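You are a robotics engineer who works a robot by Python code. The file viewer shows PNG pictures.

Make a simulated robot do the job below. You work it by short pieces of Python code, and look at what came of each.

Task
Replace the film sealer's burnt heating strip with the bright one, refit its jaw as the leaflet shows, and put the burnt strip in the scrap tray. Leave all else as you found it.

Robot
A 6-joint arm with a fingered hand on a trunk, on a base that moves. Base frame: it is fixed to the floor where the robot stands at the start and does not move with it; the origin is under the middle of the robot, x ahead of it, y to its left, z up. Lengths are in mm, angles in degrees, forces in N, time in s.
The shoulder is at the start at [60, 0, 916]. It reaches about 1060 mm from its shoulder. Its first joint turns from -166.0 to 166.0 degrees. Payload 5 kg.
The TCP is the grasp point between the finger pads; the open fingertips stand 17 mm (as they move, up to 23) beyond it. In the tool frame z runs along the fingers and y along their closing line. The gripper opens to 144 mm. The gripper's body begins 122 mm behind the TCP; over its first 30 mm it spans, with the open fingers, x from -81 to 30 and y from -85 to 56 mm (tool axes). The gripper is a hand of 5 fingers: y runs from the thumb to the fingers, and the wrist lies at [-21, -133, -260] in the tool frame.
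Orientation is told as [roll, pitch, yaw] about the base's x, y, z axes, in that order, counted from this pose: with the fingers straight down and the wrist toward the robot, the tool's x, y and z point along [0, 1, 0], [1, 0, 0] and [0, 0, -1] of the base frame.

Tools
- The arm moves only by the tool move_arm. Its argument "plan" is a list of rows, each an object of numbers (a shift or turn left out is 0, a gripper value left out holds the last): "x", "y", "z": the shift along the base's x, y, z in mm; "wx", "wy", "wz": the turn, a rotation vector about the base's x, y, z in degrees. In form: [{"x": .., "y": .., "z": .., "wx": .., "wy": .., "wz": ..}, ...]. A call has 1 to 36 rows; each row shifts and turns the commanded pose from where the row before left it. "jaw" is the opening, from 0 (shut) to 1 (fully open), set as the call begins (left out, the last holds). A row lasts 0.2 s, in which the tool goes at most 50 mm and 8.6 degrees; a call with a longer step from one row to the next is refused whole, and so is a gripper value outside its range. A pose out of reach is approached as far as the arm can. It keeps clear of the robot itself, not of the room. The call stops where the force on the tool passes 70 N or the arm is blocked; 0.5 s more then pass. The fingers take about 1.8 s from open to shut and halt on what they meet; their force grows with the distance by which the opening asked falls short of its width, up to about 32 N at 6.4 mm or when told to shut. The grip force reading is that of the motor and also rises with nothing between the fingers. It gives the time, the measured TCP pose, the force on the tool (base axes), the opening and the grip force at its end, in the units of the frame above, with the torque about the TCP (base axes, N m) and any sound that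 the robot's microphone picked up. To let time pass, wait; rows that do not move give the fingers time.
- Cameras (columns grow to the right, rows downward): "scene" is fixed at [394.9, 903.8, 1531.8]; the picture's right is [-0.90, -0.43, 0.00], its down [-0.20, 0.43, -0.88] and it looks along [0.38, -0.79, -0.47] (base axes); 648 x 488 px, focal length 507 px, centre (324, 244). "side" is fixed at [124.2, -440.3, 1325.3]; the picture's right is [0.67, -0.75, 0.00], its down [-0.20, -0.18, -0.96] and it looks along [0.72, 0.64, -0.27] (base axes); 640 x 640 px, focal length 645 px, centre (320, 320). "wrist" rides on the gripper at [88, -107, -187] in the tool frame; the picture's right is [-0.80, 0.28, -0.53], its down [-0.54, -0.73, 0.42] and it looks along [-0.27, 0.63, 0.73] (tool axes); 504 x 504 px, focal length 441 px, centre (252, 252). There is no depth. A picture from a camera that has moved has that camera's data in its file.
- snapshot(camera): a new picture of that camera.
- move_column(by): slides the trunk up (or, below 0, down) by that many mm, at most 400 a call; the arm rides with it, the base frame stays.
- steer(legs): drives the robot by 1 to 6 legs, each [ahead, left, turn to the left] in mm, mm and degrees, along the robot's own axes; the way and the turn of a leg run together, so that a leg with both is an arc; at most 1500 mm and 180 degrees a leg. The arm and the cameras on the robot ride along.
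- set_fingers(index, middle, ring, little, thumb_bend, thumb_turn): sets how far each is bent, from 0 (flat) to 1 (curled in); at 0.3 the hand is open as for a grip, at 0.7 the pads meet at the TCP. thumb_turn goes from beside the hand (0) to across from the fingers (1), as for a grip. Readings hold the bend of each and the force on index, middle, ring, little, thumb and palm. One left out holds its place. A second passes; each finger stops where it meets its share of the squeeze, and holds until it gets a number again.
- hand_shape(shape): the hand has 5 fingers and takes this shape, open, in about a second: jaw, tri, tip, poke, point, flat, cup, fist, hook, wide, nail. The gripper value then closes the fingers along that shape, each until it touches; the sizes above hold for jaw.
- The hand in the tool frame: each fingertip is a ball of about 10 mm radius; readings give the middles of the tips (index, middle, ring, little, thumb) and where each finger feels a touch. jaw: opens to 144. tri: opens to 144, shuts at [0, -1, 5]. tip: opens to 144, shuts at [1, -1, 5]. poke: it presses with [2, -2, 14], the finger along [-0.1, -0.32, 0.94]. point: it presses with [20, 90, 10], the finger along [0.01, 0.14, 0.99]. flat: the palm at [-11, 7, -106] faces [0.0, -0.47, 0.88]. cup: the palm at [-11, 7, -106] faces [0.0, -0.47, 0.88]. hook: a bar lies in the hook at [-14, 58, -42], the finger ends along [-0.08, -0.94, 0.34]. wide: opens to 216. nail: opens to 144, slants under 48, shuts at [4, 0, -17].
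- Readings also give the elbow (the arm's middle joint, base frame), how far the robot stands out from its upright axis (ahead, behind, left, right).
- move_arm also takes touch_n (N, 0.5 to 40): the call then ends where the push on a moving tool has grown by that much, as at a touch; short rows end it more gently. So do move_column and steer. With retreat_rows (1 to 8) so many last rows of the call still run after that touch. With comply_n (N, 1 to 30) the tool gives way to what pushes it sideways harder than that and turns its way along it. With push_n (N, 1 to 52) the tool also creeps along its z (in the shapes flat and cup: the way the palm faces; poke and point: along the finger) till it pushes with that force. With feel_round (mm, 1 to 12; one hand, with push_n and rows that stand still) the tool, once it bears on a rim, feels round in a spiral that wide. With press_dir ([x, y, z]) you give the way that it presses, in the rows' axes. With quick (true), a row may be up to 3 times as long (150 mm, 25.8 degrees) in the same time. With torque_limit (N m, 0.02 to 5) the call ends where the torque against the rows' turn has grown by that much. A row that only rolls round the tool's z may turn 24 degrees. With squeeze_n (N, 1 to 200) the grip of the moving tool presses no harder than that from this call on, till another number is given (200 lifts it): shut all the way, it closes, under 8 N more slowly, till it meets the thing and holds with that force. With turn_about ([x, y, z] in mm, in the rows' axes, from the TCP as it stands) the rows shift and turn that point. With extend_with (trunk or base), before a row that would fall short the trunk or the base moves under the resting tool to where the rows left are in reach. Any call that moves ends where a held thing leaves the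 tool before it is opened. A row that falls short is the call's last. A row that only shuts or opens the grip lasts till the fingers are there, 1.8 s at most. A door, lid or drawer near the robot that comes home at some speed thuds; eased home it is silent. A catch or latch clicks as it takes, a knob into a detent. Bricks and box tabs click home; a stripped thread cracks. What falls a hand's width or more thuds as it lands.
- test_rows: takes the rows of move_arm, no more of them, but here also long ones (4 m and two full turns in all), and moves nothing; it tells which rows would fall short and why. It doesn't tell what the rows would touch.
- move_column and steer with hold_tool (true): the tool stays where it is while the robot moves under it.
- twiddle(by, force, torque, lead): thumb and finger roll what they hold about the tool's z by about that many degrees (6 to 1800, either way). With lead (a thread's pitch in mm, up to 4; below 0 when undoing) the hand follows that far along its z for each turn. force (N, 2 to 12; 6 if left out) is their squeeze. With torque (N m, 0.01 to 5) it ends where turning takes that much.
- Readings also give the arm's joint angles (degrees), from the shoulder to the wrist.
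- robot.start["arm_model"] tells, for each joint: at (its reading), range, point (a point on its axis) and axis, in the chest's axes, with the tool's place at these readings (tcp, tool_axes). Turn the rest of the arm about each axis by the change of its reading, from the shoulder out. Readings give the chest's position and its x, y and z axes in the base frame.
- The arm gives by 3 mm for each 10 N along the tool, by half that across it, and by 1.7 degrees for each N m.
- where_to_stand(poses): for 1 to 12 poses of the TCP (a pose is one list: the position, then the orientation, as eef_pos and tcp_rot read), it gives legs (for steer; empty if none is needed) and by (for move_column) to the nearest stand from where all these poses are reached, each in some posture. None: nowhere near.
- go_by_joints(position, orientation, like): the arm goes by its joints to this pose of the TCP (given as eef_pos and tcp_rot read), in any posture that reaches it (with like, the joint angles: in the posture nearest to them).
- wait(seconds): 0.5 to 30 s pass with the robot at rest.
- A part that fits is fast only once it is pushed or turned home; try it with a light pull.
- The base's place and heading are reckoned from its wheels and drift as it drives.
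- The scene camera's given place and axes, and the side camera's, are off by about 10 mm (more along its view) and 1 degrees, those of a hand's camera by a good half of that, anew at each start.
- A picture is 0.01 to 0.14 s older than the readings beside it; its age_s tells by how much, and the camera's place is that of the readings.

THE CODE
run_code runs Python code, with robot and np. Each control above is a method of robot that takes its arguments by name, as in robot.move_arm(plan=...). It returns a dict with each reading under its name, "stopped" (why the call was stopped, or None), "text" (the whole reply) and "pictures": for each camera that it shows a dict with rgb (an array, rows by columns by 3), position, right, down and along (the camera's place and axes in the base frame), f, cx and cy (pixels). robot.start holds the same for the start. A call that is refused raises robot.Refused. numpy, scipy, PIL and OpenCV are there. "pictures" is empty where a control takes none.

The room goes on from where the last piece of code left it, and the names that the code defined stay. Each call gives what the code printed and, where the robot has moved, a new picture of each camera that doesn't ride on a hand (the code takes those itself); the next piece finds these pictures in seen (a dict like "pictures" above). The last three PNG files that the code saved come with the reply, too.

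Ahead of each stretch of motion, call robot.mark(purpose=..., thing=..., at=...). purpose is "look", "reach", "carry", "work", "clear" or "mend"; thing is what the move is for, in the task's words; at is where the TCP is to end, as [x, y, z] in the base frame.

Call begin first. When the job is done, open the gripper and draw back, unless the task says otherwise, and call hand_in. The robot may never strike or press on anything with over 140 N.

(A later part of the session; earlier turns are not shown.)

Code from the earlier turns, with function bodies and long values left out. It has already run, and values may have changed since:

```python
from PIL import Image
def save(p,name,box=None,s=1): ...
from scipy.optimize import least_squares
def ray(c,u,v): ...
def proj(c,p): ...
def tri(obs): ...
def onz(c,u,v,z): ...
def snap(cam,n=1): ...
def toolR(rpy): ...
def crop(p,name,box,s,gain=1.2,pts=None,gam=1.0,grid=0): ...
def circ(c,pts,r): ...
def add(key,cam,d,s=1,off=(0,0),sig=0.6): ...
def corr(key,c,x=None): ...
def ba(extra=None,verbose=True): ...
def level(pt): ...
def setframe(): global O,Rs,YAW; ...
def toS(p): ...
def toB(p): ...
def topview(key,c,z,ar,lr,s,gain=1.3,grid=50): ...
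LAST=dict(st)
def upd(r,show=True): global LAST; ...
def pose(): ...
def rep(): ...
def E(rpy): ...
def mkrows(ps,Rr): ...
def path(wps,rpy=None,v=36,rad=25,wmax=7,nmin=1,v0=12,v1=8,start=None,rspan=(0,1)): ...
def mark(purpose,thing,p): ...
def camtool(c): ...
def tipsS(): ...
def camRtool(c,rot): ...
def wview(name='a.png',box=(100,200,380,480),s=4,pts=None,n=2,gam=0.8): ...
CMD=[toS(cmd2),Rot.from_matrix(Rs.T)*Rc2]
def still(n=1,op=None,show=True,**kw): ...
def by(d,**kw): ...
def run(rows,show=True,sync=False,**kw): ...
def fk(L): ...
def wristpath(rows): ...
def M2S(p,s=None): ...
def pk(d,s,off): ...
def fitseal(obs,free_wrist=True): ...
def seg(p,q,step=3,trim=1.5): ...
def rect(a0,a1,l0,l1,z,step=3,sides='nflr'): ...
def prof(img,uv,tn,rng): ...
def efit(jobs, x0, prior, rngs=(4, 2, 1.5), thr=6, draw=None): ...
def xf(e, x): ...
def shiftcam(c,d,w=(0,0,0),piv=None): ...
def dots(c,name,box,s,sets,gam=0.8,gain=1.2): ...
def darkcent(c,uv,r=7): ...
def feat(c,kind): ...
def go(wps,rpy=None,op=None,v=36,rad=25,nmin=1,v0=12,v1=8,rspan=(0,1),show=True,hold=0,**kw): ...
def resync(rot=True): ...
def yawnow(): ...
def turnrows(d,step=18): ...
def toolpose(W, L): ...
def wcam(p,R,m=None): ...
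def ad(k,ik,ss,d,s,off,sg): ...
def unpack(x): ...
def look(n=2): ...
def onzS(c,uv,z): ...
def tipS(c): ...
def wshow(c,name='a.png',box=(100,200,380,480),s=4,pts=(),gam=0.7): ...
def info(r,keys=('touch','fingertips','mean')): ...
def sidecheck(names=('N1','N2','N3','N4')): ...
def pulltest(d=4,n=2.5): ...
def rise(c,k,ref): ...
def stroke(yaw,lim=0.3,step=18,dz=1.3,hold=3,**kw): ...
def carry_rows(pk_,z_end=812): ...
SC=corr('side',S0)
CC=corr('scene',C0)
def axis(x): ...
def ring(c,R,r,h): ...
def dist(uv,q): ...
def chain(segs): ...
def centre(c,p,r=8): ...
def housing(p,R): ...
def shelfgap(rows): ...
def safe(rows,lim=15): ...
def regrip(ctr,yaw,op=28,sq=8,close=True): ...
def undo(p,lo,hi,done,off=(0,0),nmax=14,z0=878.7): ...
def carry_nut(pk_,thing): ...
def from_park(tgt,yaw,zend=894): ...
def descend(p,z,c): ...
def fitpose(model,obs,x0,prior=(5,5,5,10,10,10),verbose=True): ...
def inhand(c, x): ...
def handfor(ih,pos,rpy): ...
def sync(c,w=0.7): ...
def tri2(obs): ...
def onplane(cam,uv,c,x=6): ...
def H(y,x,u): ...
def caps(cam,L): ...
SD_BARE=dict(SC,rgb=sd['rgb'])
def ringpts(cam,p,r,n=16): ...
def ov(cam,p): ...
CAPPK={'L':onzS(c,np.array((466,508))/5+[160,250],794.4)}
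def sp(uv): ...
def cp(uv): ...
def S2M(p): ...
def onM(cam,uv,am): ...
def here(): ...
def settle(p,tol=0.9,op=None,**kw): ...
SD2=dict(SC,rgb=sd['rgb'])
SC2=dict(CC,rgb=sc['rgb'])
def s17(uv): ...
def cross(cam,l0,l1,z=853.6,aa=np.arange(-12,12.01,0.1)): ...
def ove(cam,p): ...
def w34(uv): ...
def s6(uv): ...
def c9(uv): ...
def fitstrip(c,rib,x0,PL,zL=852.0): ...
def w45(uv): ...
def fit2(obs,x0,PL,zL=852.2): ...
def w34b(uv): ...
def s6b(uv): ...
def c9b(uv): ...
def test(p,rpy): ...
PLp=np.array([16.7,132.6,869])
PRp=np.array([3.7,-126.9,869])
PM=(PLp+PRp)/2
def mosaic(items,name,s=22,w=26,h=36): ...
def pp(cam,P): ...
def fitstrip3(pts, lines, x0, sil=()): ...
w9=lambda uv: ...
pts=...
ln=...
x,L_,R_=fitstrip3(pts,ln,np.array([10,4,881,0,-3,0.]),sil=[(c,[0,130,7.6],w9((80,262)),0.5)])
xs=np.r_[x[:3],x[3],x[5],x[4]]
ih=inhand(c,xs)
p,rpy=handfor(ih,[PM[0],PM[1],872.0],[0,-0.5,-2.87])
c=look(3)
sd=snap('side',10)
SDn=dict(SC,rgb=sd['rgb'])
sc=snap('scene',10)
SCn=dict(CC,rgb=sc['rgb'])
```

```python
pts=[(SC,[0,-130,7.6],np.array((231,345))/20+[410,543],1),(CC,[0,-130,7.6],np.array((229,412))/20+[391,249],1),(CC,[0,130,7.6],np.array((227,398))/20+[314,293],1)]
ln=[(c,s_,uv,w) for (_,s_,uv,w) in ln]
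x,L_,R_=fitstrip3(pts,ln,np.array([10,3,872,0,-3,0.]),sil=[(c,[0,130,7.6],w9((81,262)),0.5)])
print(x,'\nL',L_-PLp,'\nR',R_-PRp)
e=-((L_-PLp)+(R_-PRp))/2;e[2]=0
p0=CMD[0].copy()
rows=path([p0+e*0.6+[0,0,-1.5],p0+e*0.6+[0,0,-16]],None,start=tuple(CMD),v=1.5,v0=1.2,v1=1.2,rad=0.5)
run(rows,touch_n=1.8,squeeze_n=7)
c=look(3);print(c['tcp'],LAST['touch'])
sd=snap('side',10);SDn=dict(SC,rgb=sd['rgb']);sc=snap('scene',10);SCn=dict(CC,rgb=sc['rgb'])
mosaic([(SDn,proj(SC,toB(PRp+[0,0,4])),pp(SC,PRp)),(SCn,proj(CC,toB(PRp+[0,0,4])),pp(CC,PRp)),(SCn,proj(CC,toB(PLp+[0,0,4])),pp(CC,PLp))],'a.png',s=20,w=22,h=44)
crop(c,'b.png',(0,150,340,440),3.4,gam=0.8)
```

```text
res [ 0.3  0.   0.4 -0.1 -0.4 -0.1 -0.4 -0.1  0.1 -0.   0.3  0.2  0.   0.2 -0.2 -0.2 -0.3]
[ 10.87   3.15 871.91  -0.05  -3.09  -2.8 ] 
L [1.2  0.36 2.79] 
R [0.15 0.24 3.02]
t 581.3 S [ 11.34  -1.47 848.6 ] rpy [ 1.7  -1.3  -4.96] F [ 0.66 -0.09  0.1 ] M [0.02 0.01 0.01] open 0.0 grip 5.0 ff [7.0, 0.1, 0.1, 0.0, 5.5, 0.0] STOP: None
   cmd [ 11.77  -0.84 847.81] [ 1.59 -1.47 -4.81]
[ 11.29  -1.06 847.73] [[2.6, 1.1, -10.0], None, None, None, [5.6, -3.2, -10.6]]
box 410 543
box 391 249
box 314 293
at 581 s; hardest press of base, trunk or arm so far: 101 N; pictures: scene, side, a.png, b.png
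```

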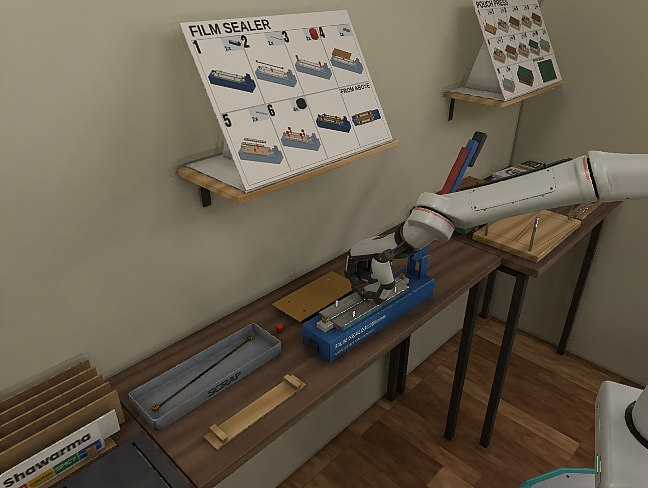

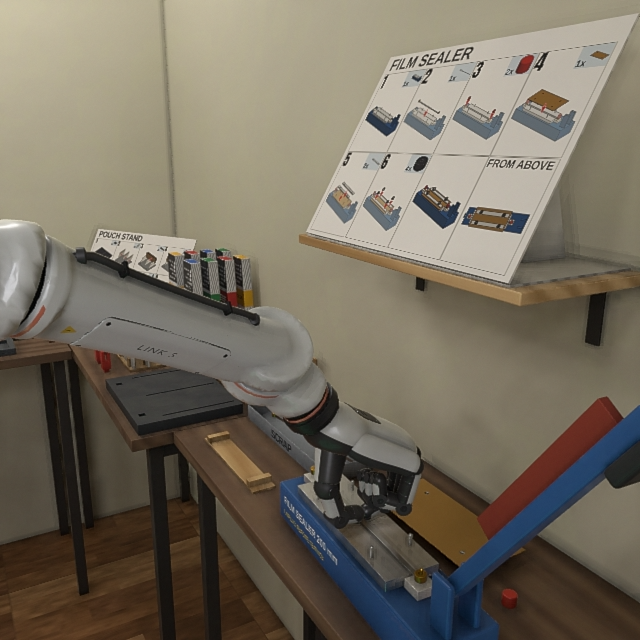

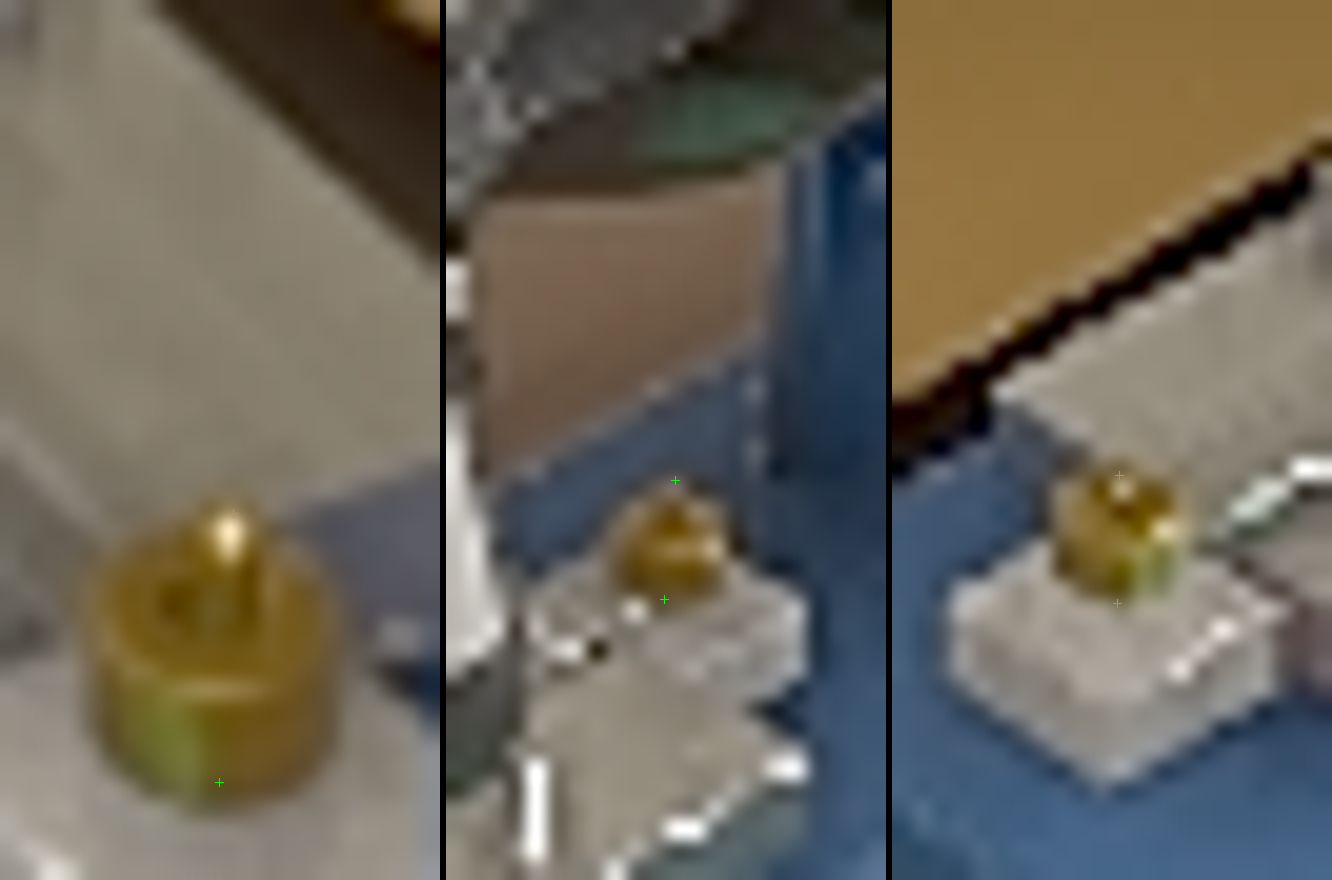

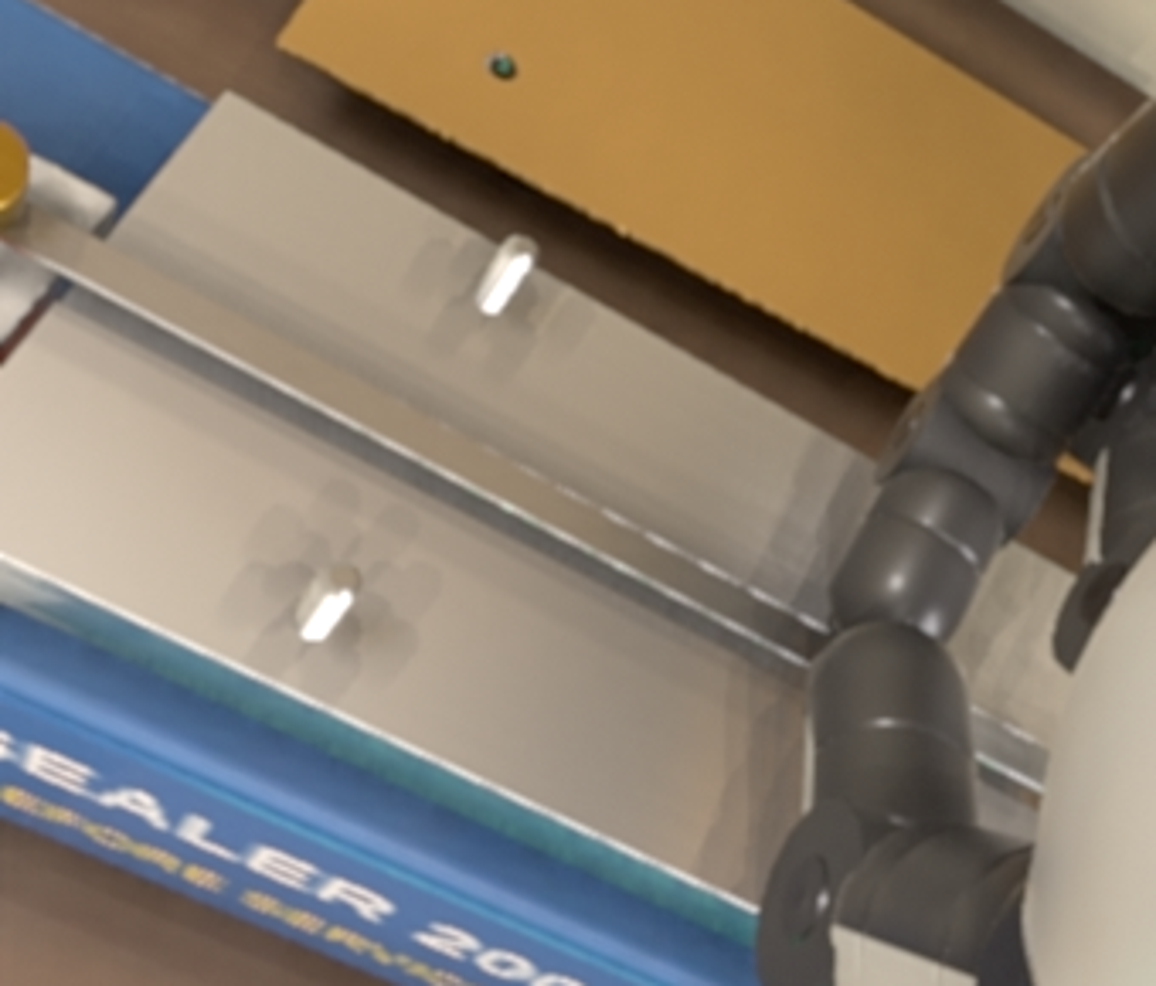

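```python
mark('clear','bright strip',[11.5,-1,870])
sync(c,0.5)
run(path([CMD[0]+[0,0,1.2]],None,start=tuple(CMD))+[dict(x=0)]*2,jaw=12/144)
c=look(2);crop(c,'a.png',(0,150,340,440),3.4,gam=0.8)
sd=snap('side',6);SDn=dict(SC,rgb=sd['rgb']);sc=snap('scene',6);SCn=dict(CC,rgb=sc['rgb'])
mosaic([(SDn,proj(SC,toB(PRp+[0,0,-8])),[]),(SD2,proj(SC,toB(PRp+[0,0,-8])),[]),(SCn,proj(CC,toB(PLp+[0,0,-8])),[]),(SC2,proj(CC,toB(PLp+[0,0,-8])),[])],'b.png',s=14,w=24,h=32)
```

```text
t 582.4 S [ 12.91  -0.82 849.2 ] rpy [ 1.7  -1.3  -4.96] F [-0.44 -0.57  0.6 ] M [-0.    0.03  0.  ] open 11.2 grip 0.1 ff [0.0, 0.0, 0.0, 0.0, 0.0, 0.1] STOP: None
   cmd [ 11.53  -0.95 848.97] [ 1.67 -1.39 -4.89]
box 409 558
box 409 558
box 313 303
box 313 303
at 582 s; hardest press of base, trunk or arm so far: 101 N; pictures: scene, side, a.png, b.png
```

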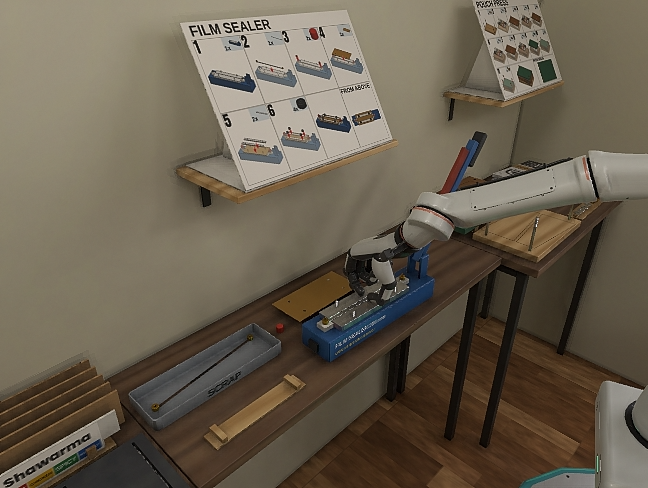

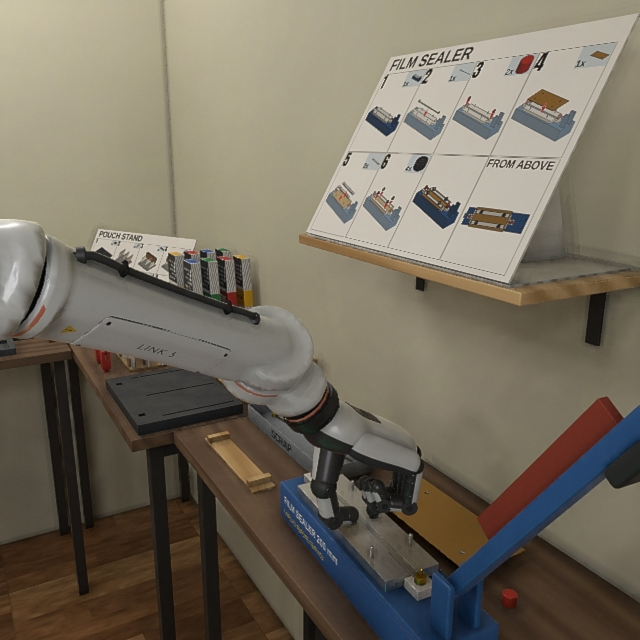

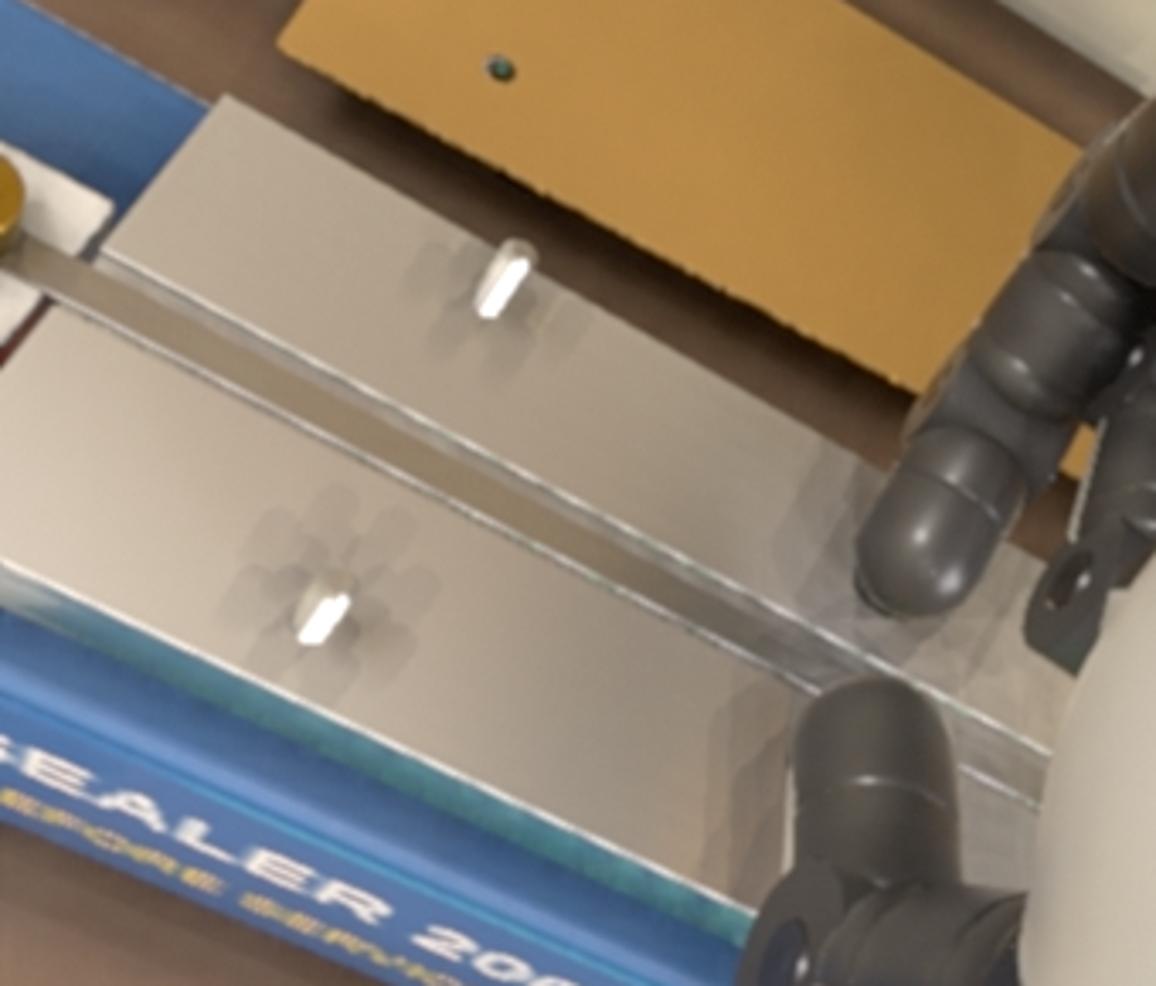

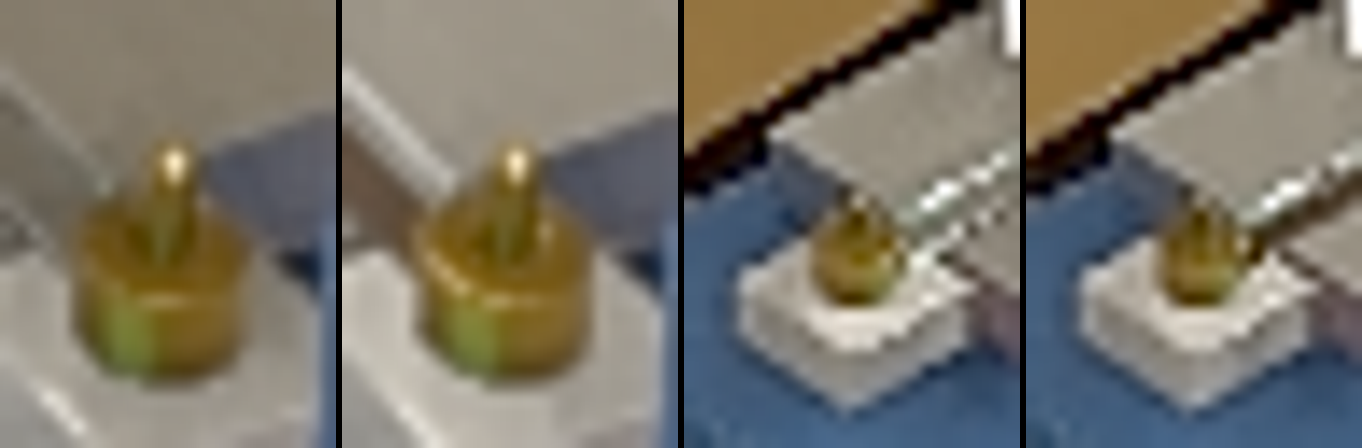

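```python
sync(c,0.6)
K=CAPPK['L'];tg=np.array([K[0]-1.3,K[1],798.5])
mark('reach','left red cap',tg)
rows=chain([([CMD[0]+[0,0,34],[55,80,903]],[0,0,-3],dict(v=28,v0=6,v1=14,rad=20,rspan=(0.2,1)))])
run(safe(rows))
upd(robot.hand_shape(shape='tri'))
rows=chain([([[118,150,892],[tg[0],tg[1],850],tg+[0,0,26]],[0,0,-3],dict(v=18,v0=8,v1=5,rad=22))])+[dict(x=0)]
print(len(rows),shelfgap(rows).min())
run(safe(rows),jaw=27/144)
c=look(3);print(c['tcp'],LAST['fingertips'])
def ovc(cam,p,z=794.4): return ringpts(cam,[p[0],p[1],z],8.7)+ringpts(cam,[p[0],p[1],z-14],8.7)
crop(c,'a.png',(160,270,340,450),5,gam=0.7,pts=ovc(c,K))
```

```text
t 584.4 S [ 56.31  79.49 902.4 ] rpy [ 0.1   0.1  -2.96] F [ 0.19  0.06 -0.4 ] M [ 0.    0.   -0.01] open 11.9 grip 0.1 ff [0.0, 0.0, 0.0, 0.0, 0.0, 0.0] STOP: None
   cmd [ 55.  80. 903.] [ 0.  0. -3.]
t 585.3 S [ 56.43  79.42 902.3 ] rpy [ 0.2   0.1  -2.96] F [-0.28 -0.1   0.  ] M [-0.   -0.02  0.04] open 134.5 grip 0.1 ff [0.0, 0.0, 0.1, 0.0, 0.1, 0.0] STOP: None
13 29.945099465089406
t 588.5 S [135.72 160.14 823.3 ] rpy [ 0.2   0.1  -2.96] F [ 0.03 -0.09  0.6 ] M [ 0.03  0.01 -0.01] open 26.6 grip 0.1 ff [0.1, 0.0, 0.1, 0.0, 0.0, 0.0] STOP: None
   cmd [135.14 160.36 824.5 ] [ 0.  0. -3.]
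[135.6  161.   823.22] [[11.4, 24.3, 6.0], [-12.9, 23.6, 5.9], [-34.8, -9.3, -77.4], [-51.6, -12.1, -87.1], [0.2, -25.6, 3.2]]
at 588 s; hardest press of base, trunk or arm so far: 101 N; pictures: scene, side, a.png
```

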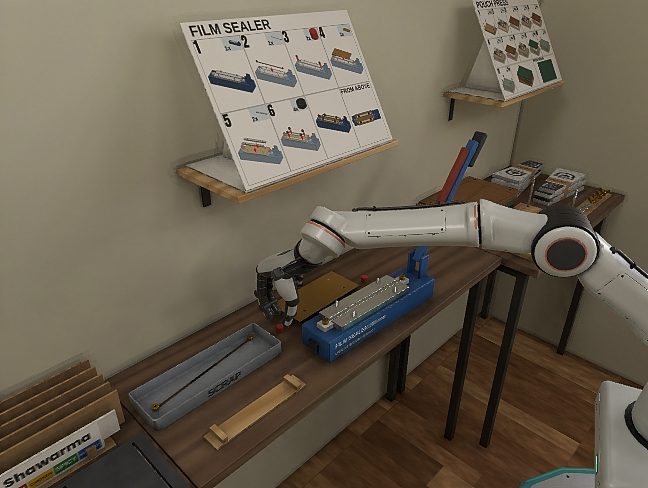

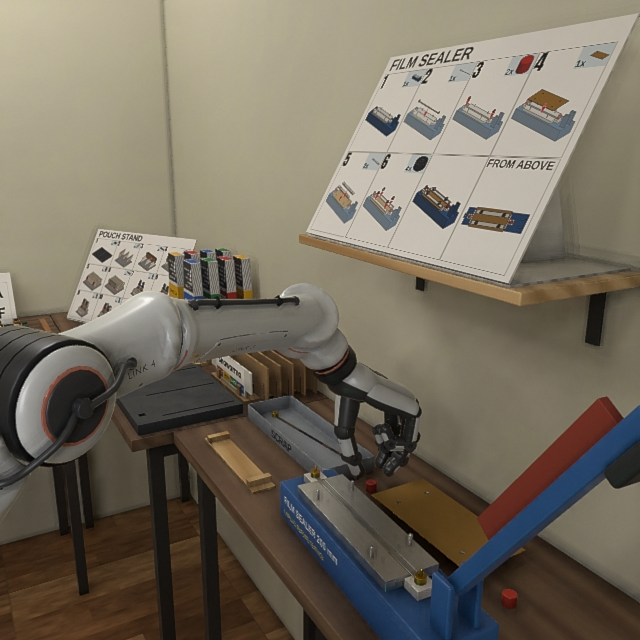

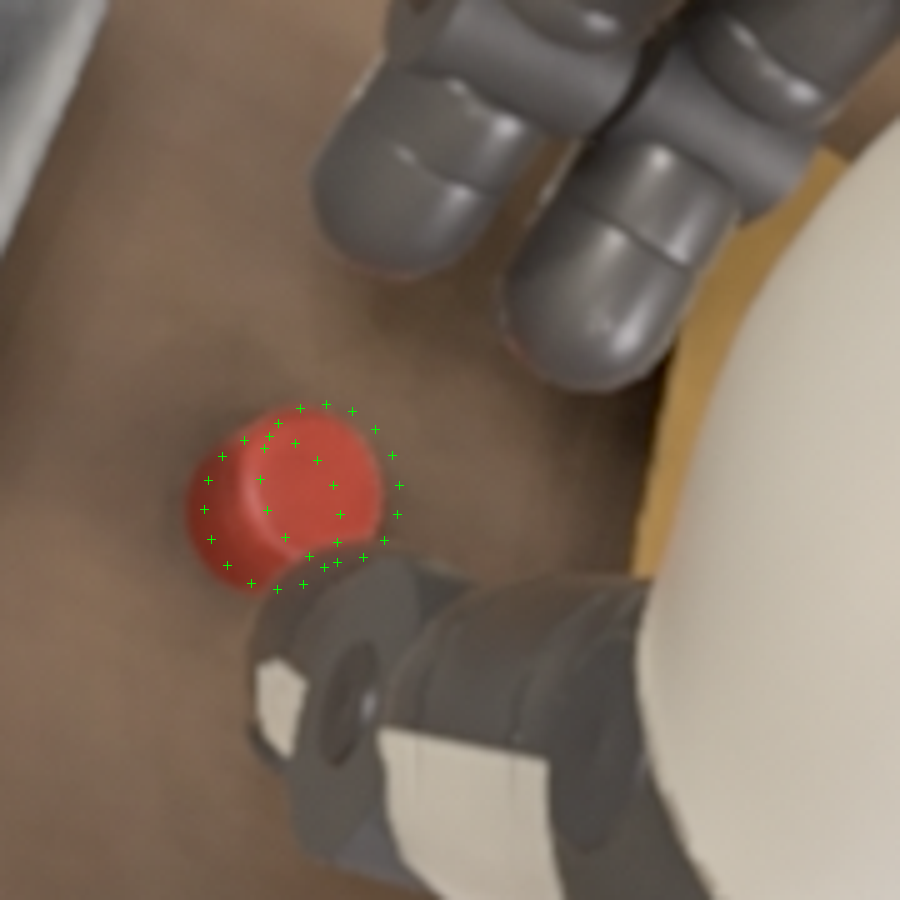

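```python
K=onzS(c,np.array((312,487))/5+[160,270],794.4);print(K)
sync(c,0.7)
tg=np.array([K[0]-1.0,K[1]+0.2,798.5])
def down_touch(tg,rpy,pre=6,over=4,tn=2.0,v=8,**kw):
    rows=path([tg+[0,0,pre]],rpy,start=tuple(CMD),v=v,v0=6,v1=3)
    rows+=path([tg-[0,0,over]],None,start=(tg+[0,0,pre],E(rpy)),v=1.3,v0=1.8,v1=1.3)
    return run(safe(rows),touch_n=tn,**kw)
down_touch(tg,[0,0,-3],jaw=20/144)
print(LAST['touch'])
c=look(2);wshow(c,'a.png',(160,250,340,430),4,pts=[K]);print(c['tcp'])
if LAST['stopped'] and c['tcp'][2]<800.5:
    still(2,op=0,squeeze_n=10);print(LAST['touch'])
    c=look(2);wshow(c,'b.png',(160,250,340,430),4);print(c['tcp'])
```

```text
[134.92 162.41 794.4 ]
t 591.6 S [133.24 161.52 798.7 ] rpy [ 0.2   0.2  -2.96] F [-0.22  0.03  0.5 ] M [0.04 0.   0.02] open 18.7 grip 0.1 ff [0.1, 0.0, 0.0, 0.0, 1.2, 0.1] STOP: stopped in row 12: the force on the tool changed by as much as was asked; the commanded pose now lies on the row's line, as far along as the tool got
   cmd [133.92 162.61 798.7 ] [ 0.  0. -3.]
[None, None, None, None, [4.6, -26.2, 18.3]]
[133.24 162.87 798.12]
t 592.7 S [133.47 161.49 798.5 ] rpy [ 0.2   0.1  -2.96] F [-0.29  0.85  0.7 ] M [-0.    0.03  0.02] open 8.5 grip 7.2 ff [2.8, 5.1, 0.0, 0.1, 7.6, 0.1] STOP: None
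   cmd [133.92 162.61 798.7 ] [ 0.  0. -3.]
[[6.8, 8.0, 5.8], [-6.6, 8.1, 6.4], None, None, [-0.5, -8.1, 4.5]]
[133.38 162.84 797.95]
at 593 s; hardest press of base, trunk or arm so far: 101 N; pictures: scene, side, a.png, b.png
```

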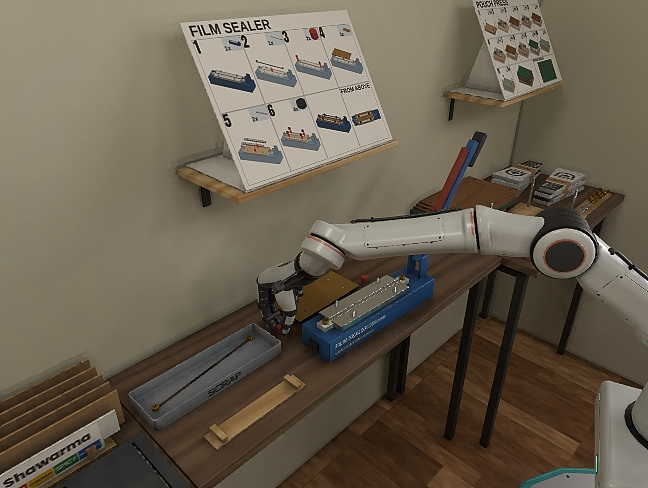

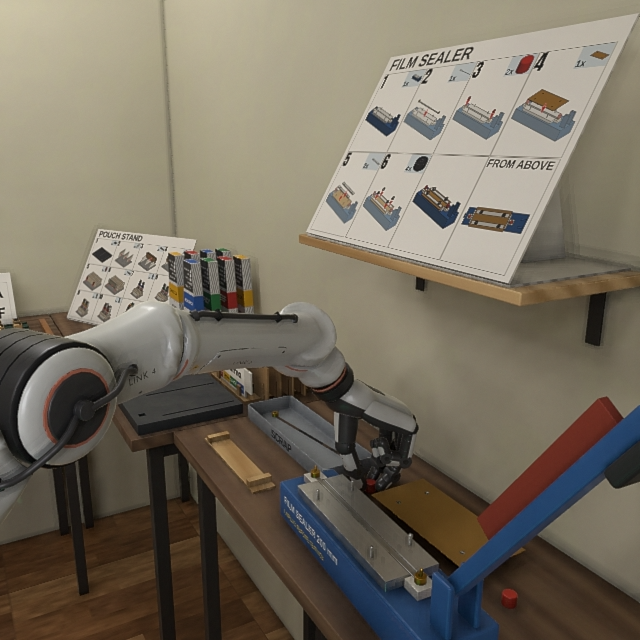

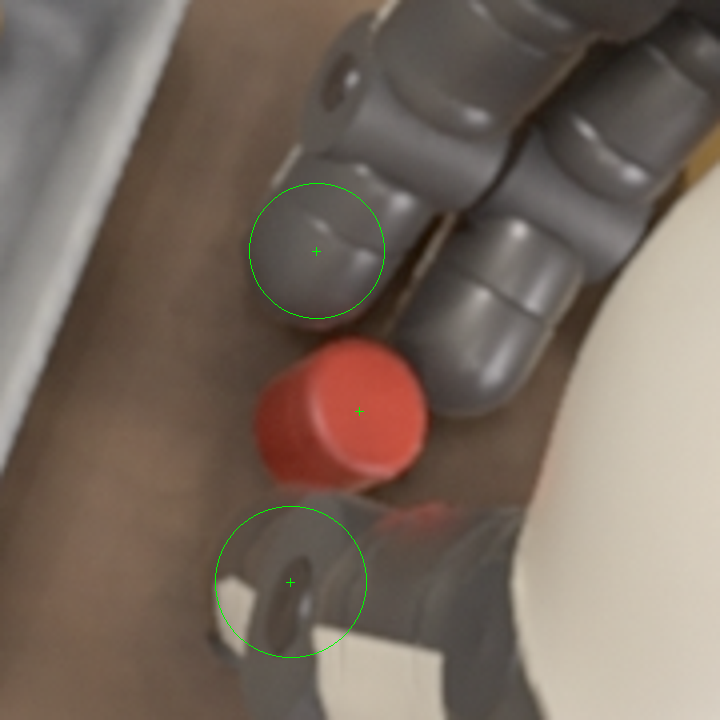

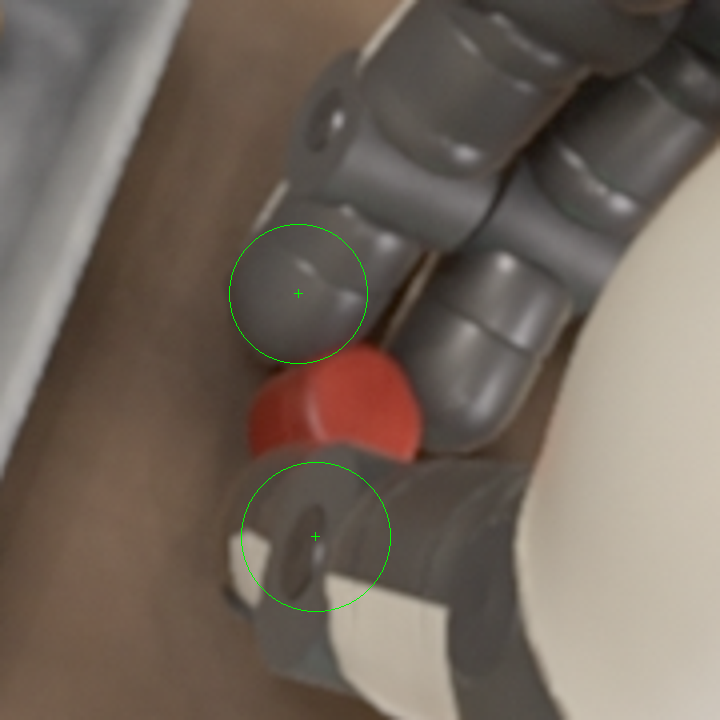

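```python
sync(c,0.6)
tg=np.array([PLp[0]-0.4,PLp[1],891.5])
mark('carry','left red cap',[tg[0],tg[1],877.5])
rows=chain([([CMD[0]+[0,0,45],[120,158,890],[tg[0]+12,tg[1]+3,903],tg],[0,0,-3],dict(v=30,v0=4,v1=4,rad=20))])+[dict(x=0)]
print(len(rows),shelfgap(rows).min())
run(safe(rows),squeeze_n=10)
c=look(3);print(c['tcp'],LAST['touch'])
def shots():
    sd=snap('side',8);sc=snap('scene',8);return dict(SC,rgb=sd['rgb']),dict(CC,rgb=sc['rgb'])
SDn,SCn=shots()
crop(c,'a.png',(190,300,290,400),10,gam=0.7,pts=pp(c,PLp))
mosaic([(SDn,proj(SC,toB(PLp+[0,0,4])),pp(SC,PLp)),(SCn,proj(CC,toB(PLp+[0,0,4])),pp(CC,PLp))],'b.png',s=20,w=28,h=44)
```

```text
15 31.989757065343465
t 596.5 S [ 15.98 129.87 890.9 ] rpy [-0.1   0.3  -2.96] F [-0.48  0.15  0.3 ] M [-0.01  0.01 -0.01] open 8.0 grip 10.0 ff [3.6, 5.7, 0.1, 0.0, 9.4, 0.1] STOP: None
   cmd [ 16.3 132.6 891.5] [ 0.  0. -3.]
[ 16.36 131.37 891.19] [[7.0, 8.1, 4.9], [-6.8, 7.9, 5.4], None, None, [-0.5, -7.2, 4.1]]
box 301 441
box 311 293
at 597 s; hardest press of base, trunk or arm so far: 101 N; pictures: scene, side, a.png, b.png
```

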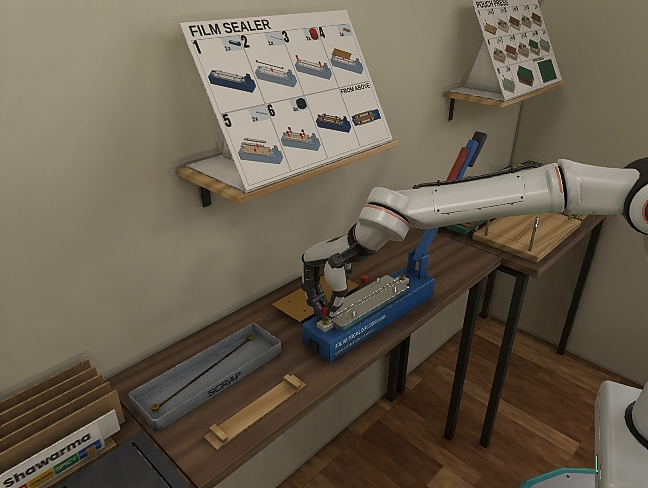

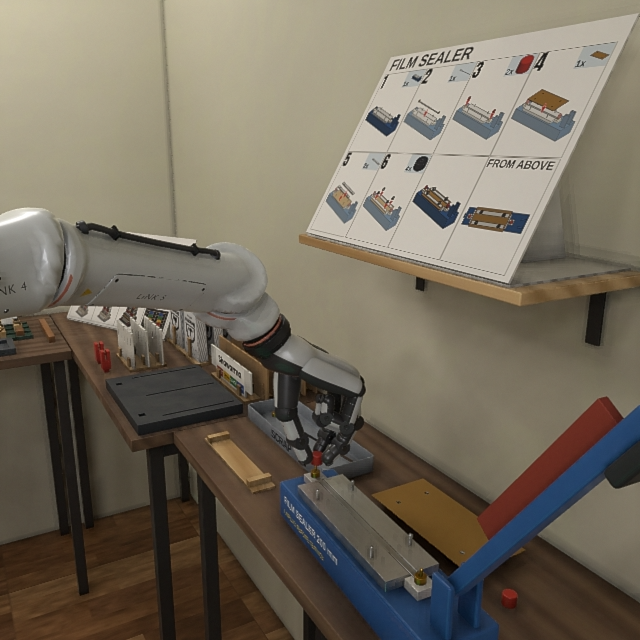

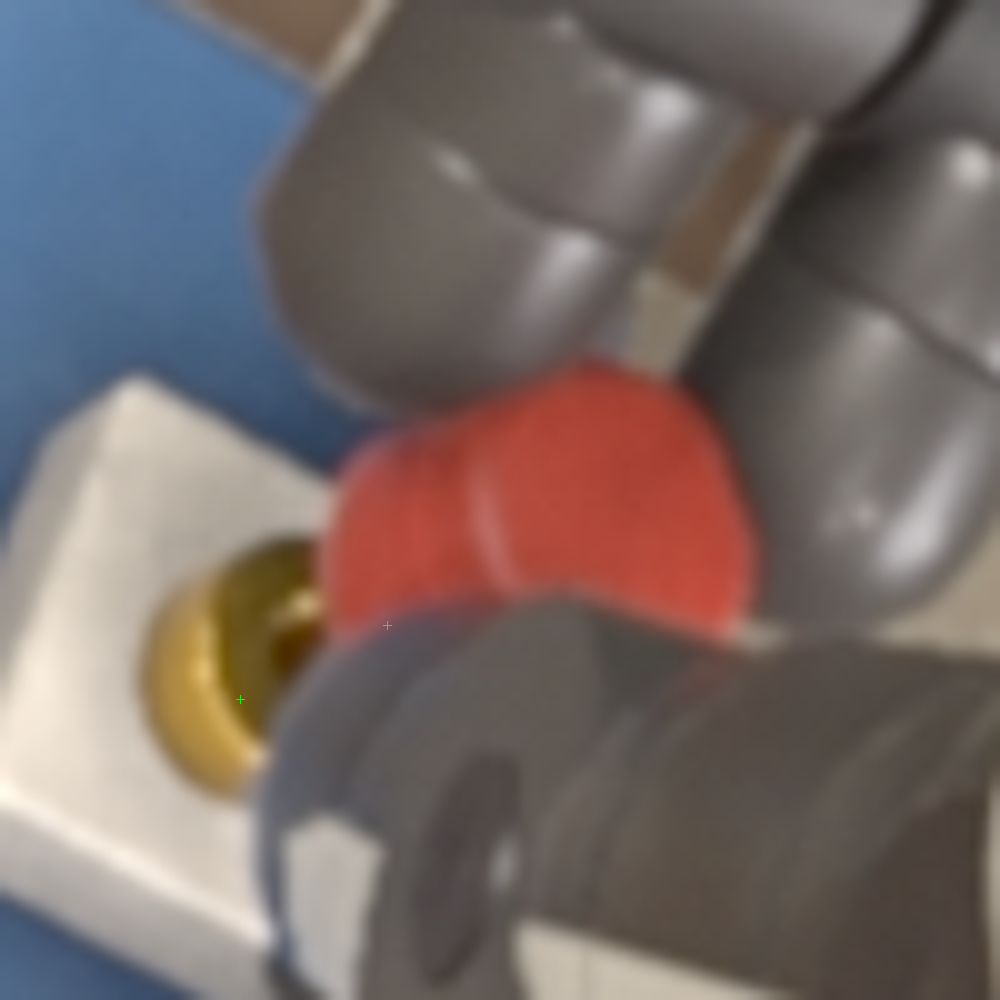

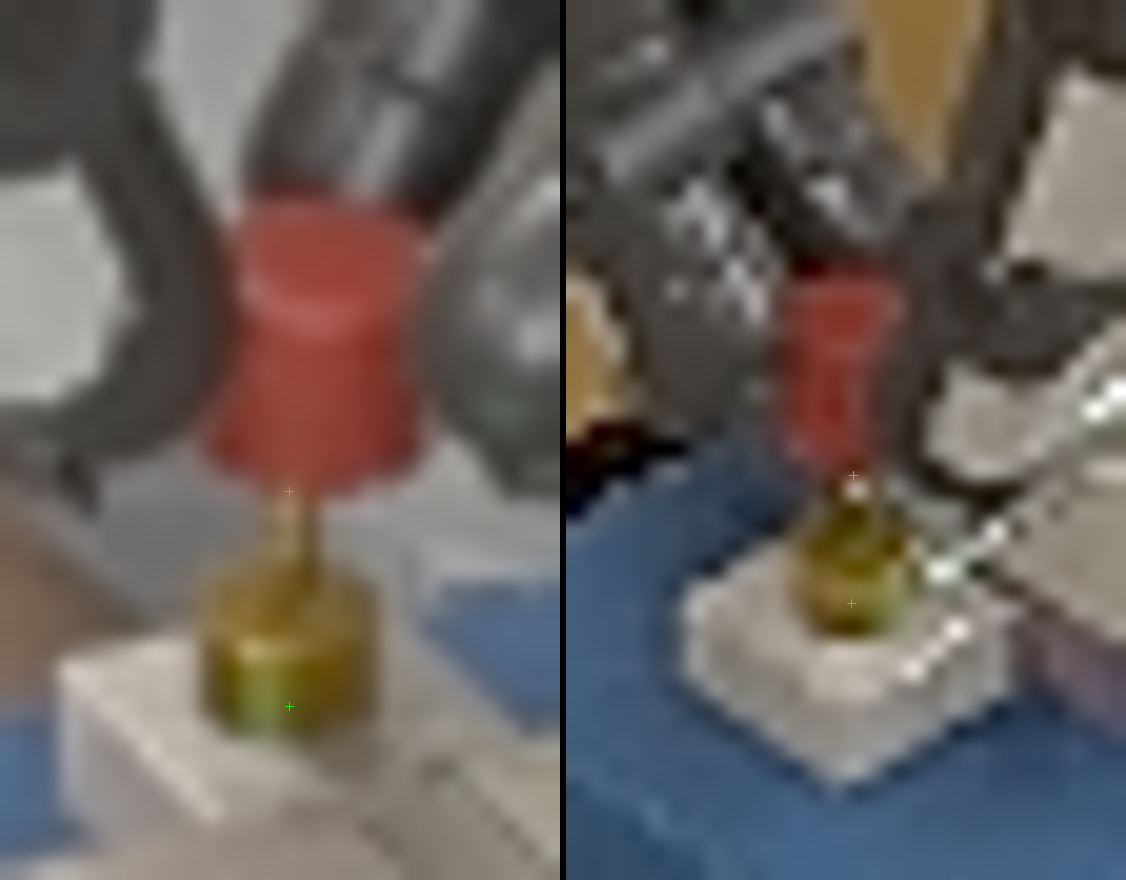

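```python
def ringfit(obs,x0,r,wz=1.0):
    # obs: (cam,[uv on the ring's outline],weight); fits the ring's centre
    T=np.linspace(0,2*np.pi,360,endpoint=False);U=np.stack([np.cos(T),np.sin(T),0*T],1)
    def f(x):
        o=[]
        for cam,pts,w in obs:
            q=np.array([proj(cam,toB(x+r*u)) for u in U[::3]]);q=np.vstack([q,q[:1]]);m=q[:-1].mean(0)
            for p in pts:
                a=q[:-1];b=q[1:];t=np.clip(((p-a)*(b-a)).sum(1)/((b-a)**2).sum(1),0,1);n=a+t[:,None]*(b-a);d=np.linalg.norm(n-p,axis=1);i=d.argmin()
                o.append(w*d[i]*np.sign(np.linalg.norm(p-m)-np.linalg.norm(n[i]-m)))
        return np.r_[o,wz*(x[2]-x0[2])]
    s=least_squares(f,np.array(x0,float),diff_step=1e-4,x_scale=1);return s.x,s.fun.round(1)
w10=lambda L:[np.array(u)/10+[190,300] for u in L]
sA=lambda L:[np.array(u)/20+[301,441] for u in L]
cb=ringfit([(c,w10([(322,560),(330,500),(355,455),(328,630)]),1),(SDn,sA([(200,440),(240,480),(311,500),(385,480),(422,440)]),1)],[17,131.5,873.3],8.7);print('cap bottom',cb)
ct=ringfit([(c,w10([(757,560),(735,635),(600,362),(675,385),(470,490),(495,580)]),1),(SDn,sA([(328,195),(328,330),(430,255)]),1)],[17,131.5,887.3],8.5);print('cap top',ct)
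eb=ringfit([(c,w10([(143,680),(160,620),(170,755),(225,797)]),1),(SDn,sA([(200,690),(290,743),(378,690)]),1)],[16.7,132.6,851.7],6.5);print('eyelet bottom',eb)
print('block',[S2M(onzS(c,u,851.7)) for u in w10([(138,378),(0,790)])])
```

```text
cap bottom (array([ 18.48, 131.26, 873.75]), array([-0.5, -0.1,  0.4,  0. ,  0. ,  0.1,  0.4, -0.2, -0.9,  0.5]))
cap top (array([ 18.79, 129.96, 887.51]), array([-0. ,  0. , -0.2,  0.2,  0.3, -0.4,  0.8,  0.3, -0.8,  0.2]))
eyelet bottom (array([ 17.4 , 132.55, 852.04]), array([ 0.1, -0.2, -0.1, -0.2,  0.5, -0.1, -0.3,  0.3]))
block [array([ 13.56, 142.11, 851.7 ]), array([-11.79, 140.43, 851.7 ])]
at 597 s; hardest press of base, trunk or arm so far: 101 N; pictures: none, as the robot has not moved
```

```python
mark('work','left red cap',[15.3,133.6,877])
h=0.5*(c['tcp']+pose()[0]);CMD[0]=0.3*CMD[0]+0.7*h
p1=h+[-1.1,2.5,-2.0]
rows=path([p1],[-4,-0.5,-3],start=tuple(CMD),nmin=2)
rows+=path([np.r_[p1[:2],875.0]],None,start=(p1,E([-4,-0.5,-3])),v=1.3,v0=1.0,v1=1.3)
r=run(rows,touch_n=4,squeeze_n=12)
c=look(3);print(c['tcp'],LAST['touch'])
SDn,SCn=shots()
crop(c,'a.png',(190,300,290,400),8,gam=0.7,pts=pp(c,PLp))
mosaic([(SDn,proj(SC,toB(PLp+[0,0,4])),pp(SC,PLp)),(SD_BARE,proj(SC,toB(PLp+[0,0,4])),[])],'b.png',s=20,w=28,h=44)
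```

```text
t 600.2 S [ 16.75 133.82 875.8 ] rpy [-4.3  -0.4  -3.06] F [0.41 0.35 1.9 ] M [-0.01 -0.01  0.01] open 7.9 grip 11.8 ff [5.9, 9.7, 0.0, 0.1, 12.2, 0.0] STOP: stopped in row 14: the force on the tool changed by as much as was asked; the commanded pose now lies on the row's line, as far along as the tool got
   cmd [ 15.07 133.12 875.8 ] [-4.  -0.5 -3. ]
[ 16.96 134.1  876.44] [[6.3, 8.1, 5.6], [-7.4, 7.4, 5.8], None, None, [0.0, -6.8, 4.4]]
box 301 441
box 301 441
at 600 s; hardest press of base, trunk or arm so far: 101 N; pictures: scene, side, a.png, b.png
```

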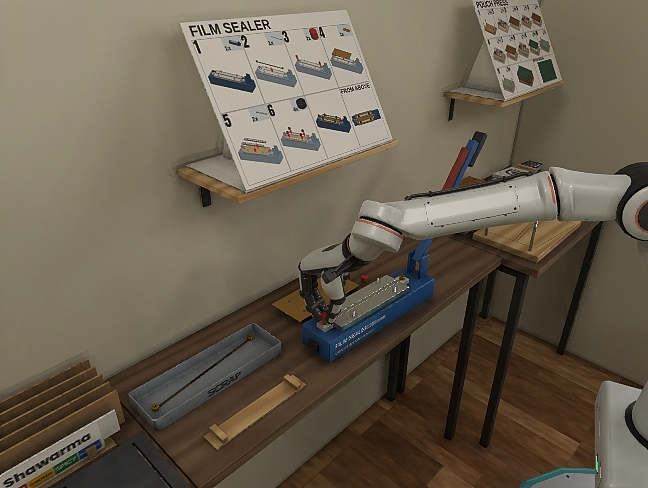

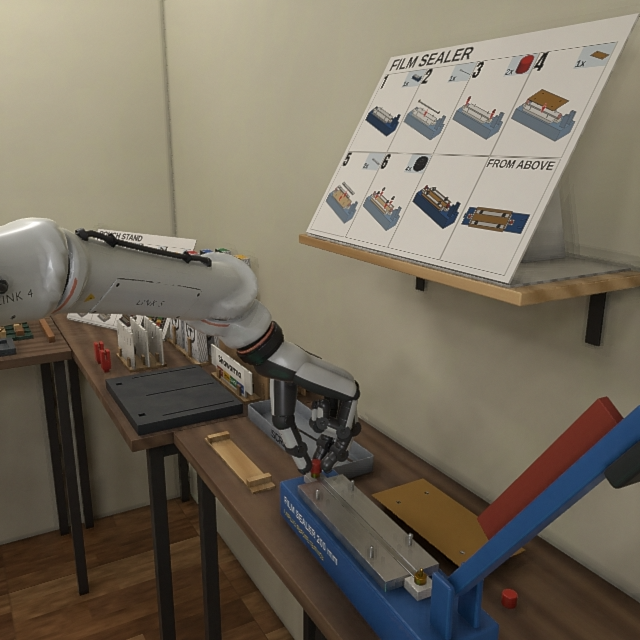

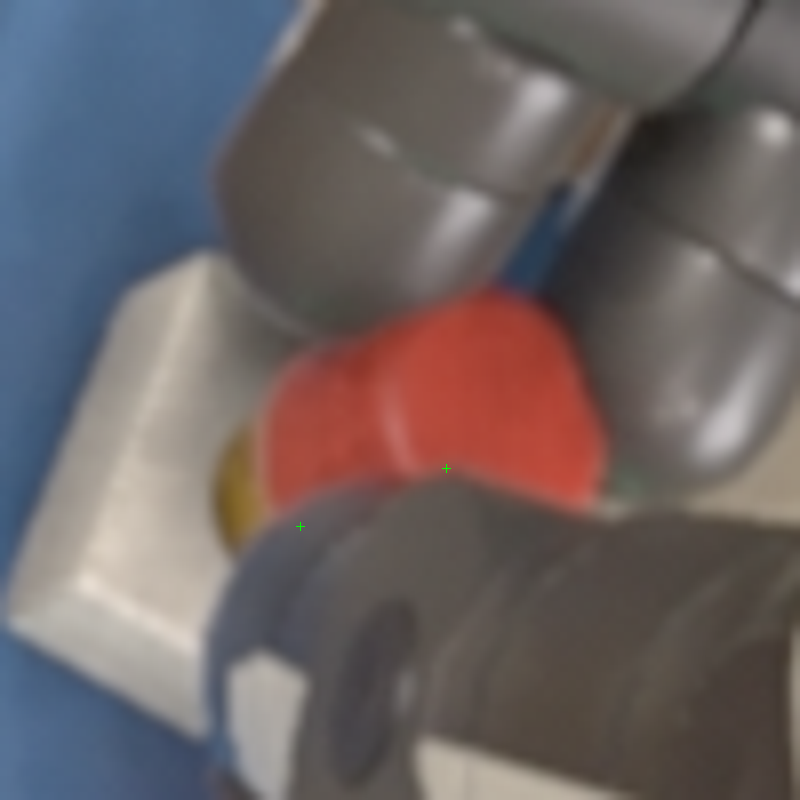

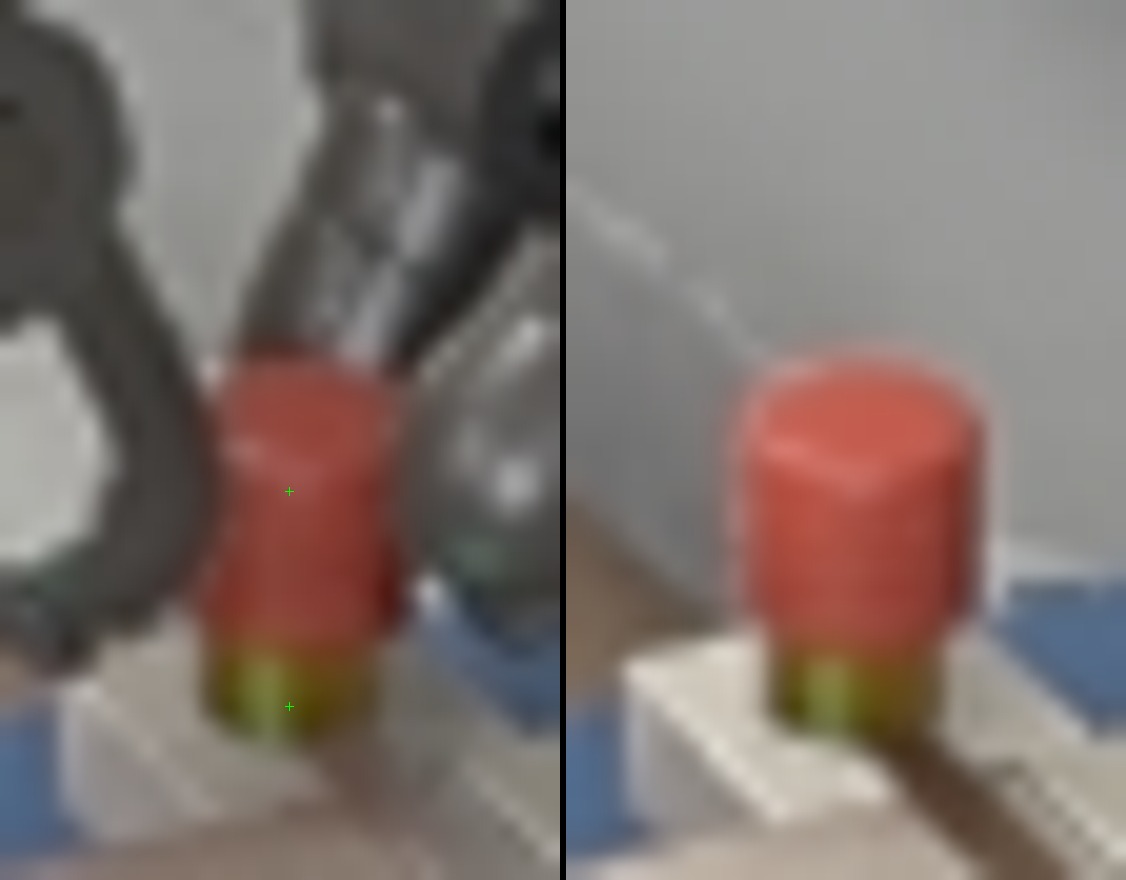

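```python
print([l for l in r['text'].split('\n') if 'heard' in l or 'click' in l])
r=still(5,push_n=10,squeeze_n=16)
print([l for l in r['text'].split('\n') if any(k in l for k in('heard','mean','push'))],LAST['touch'])
c=look(3);print(c['tcp'])
SDn,SCn=shots()
mosaic([(SDn,proj(SC,toB(PLp+[0,0,4])),pp(SC,PLp)),(SD_BARE,proj(SC,toB(PLp+[0,0,4])),[])],'b.png',s=16,w=28,h=44)
```

```text
[]
t 601.5 S [ 15.02 131.76 876.9 ] rpy [-4.2  -0.6  -2.96] F [-3.45  0.2  10.9 ] M [ 0.01 -0.01 -0.01] open 7.7 grip 16.2 ff [6.3, 10.5, 0.0, 0.1, 18.4, 0.0] STOP: None
   cmd [ 15.07 133.12 876.9 ] [-4.  -0.5 -3. ]
   !! heard: snap
['mean force: [-0.66, 0.37, 7.26]', 'heard: snap'] [[7.7, 7.0, 5.1], [-6.8, 8.0, 5.4], None, None, [0.6, -7.1, 4.7]]
[ 15.48 132.71 876.75]
box 301 441
box 301 441
at 601 s; hardest press of base, trunk or arm so far: 101 N; pictures: scene, side, b.png
```

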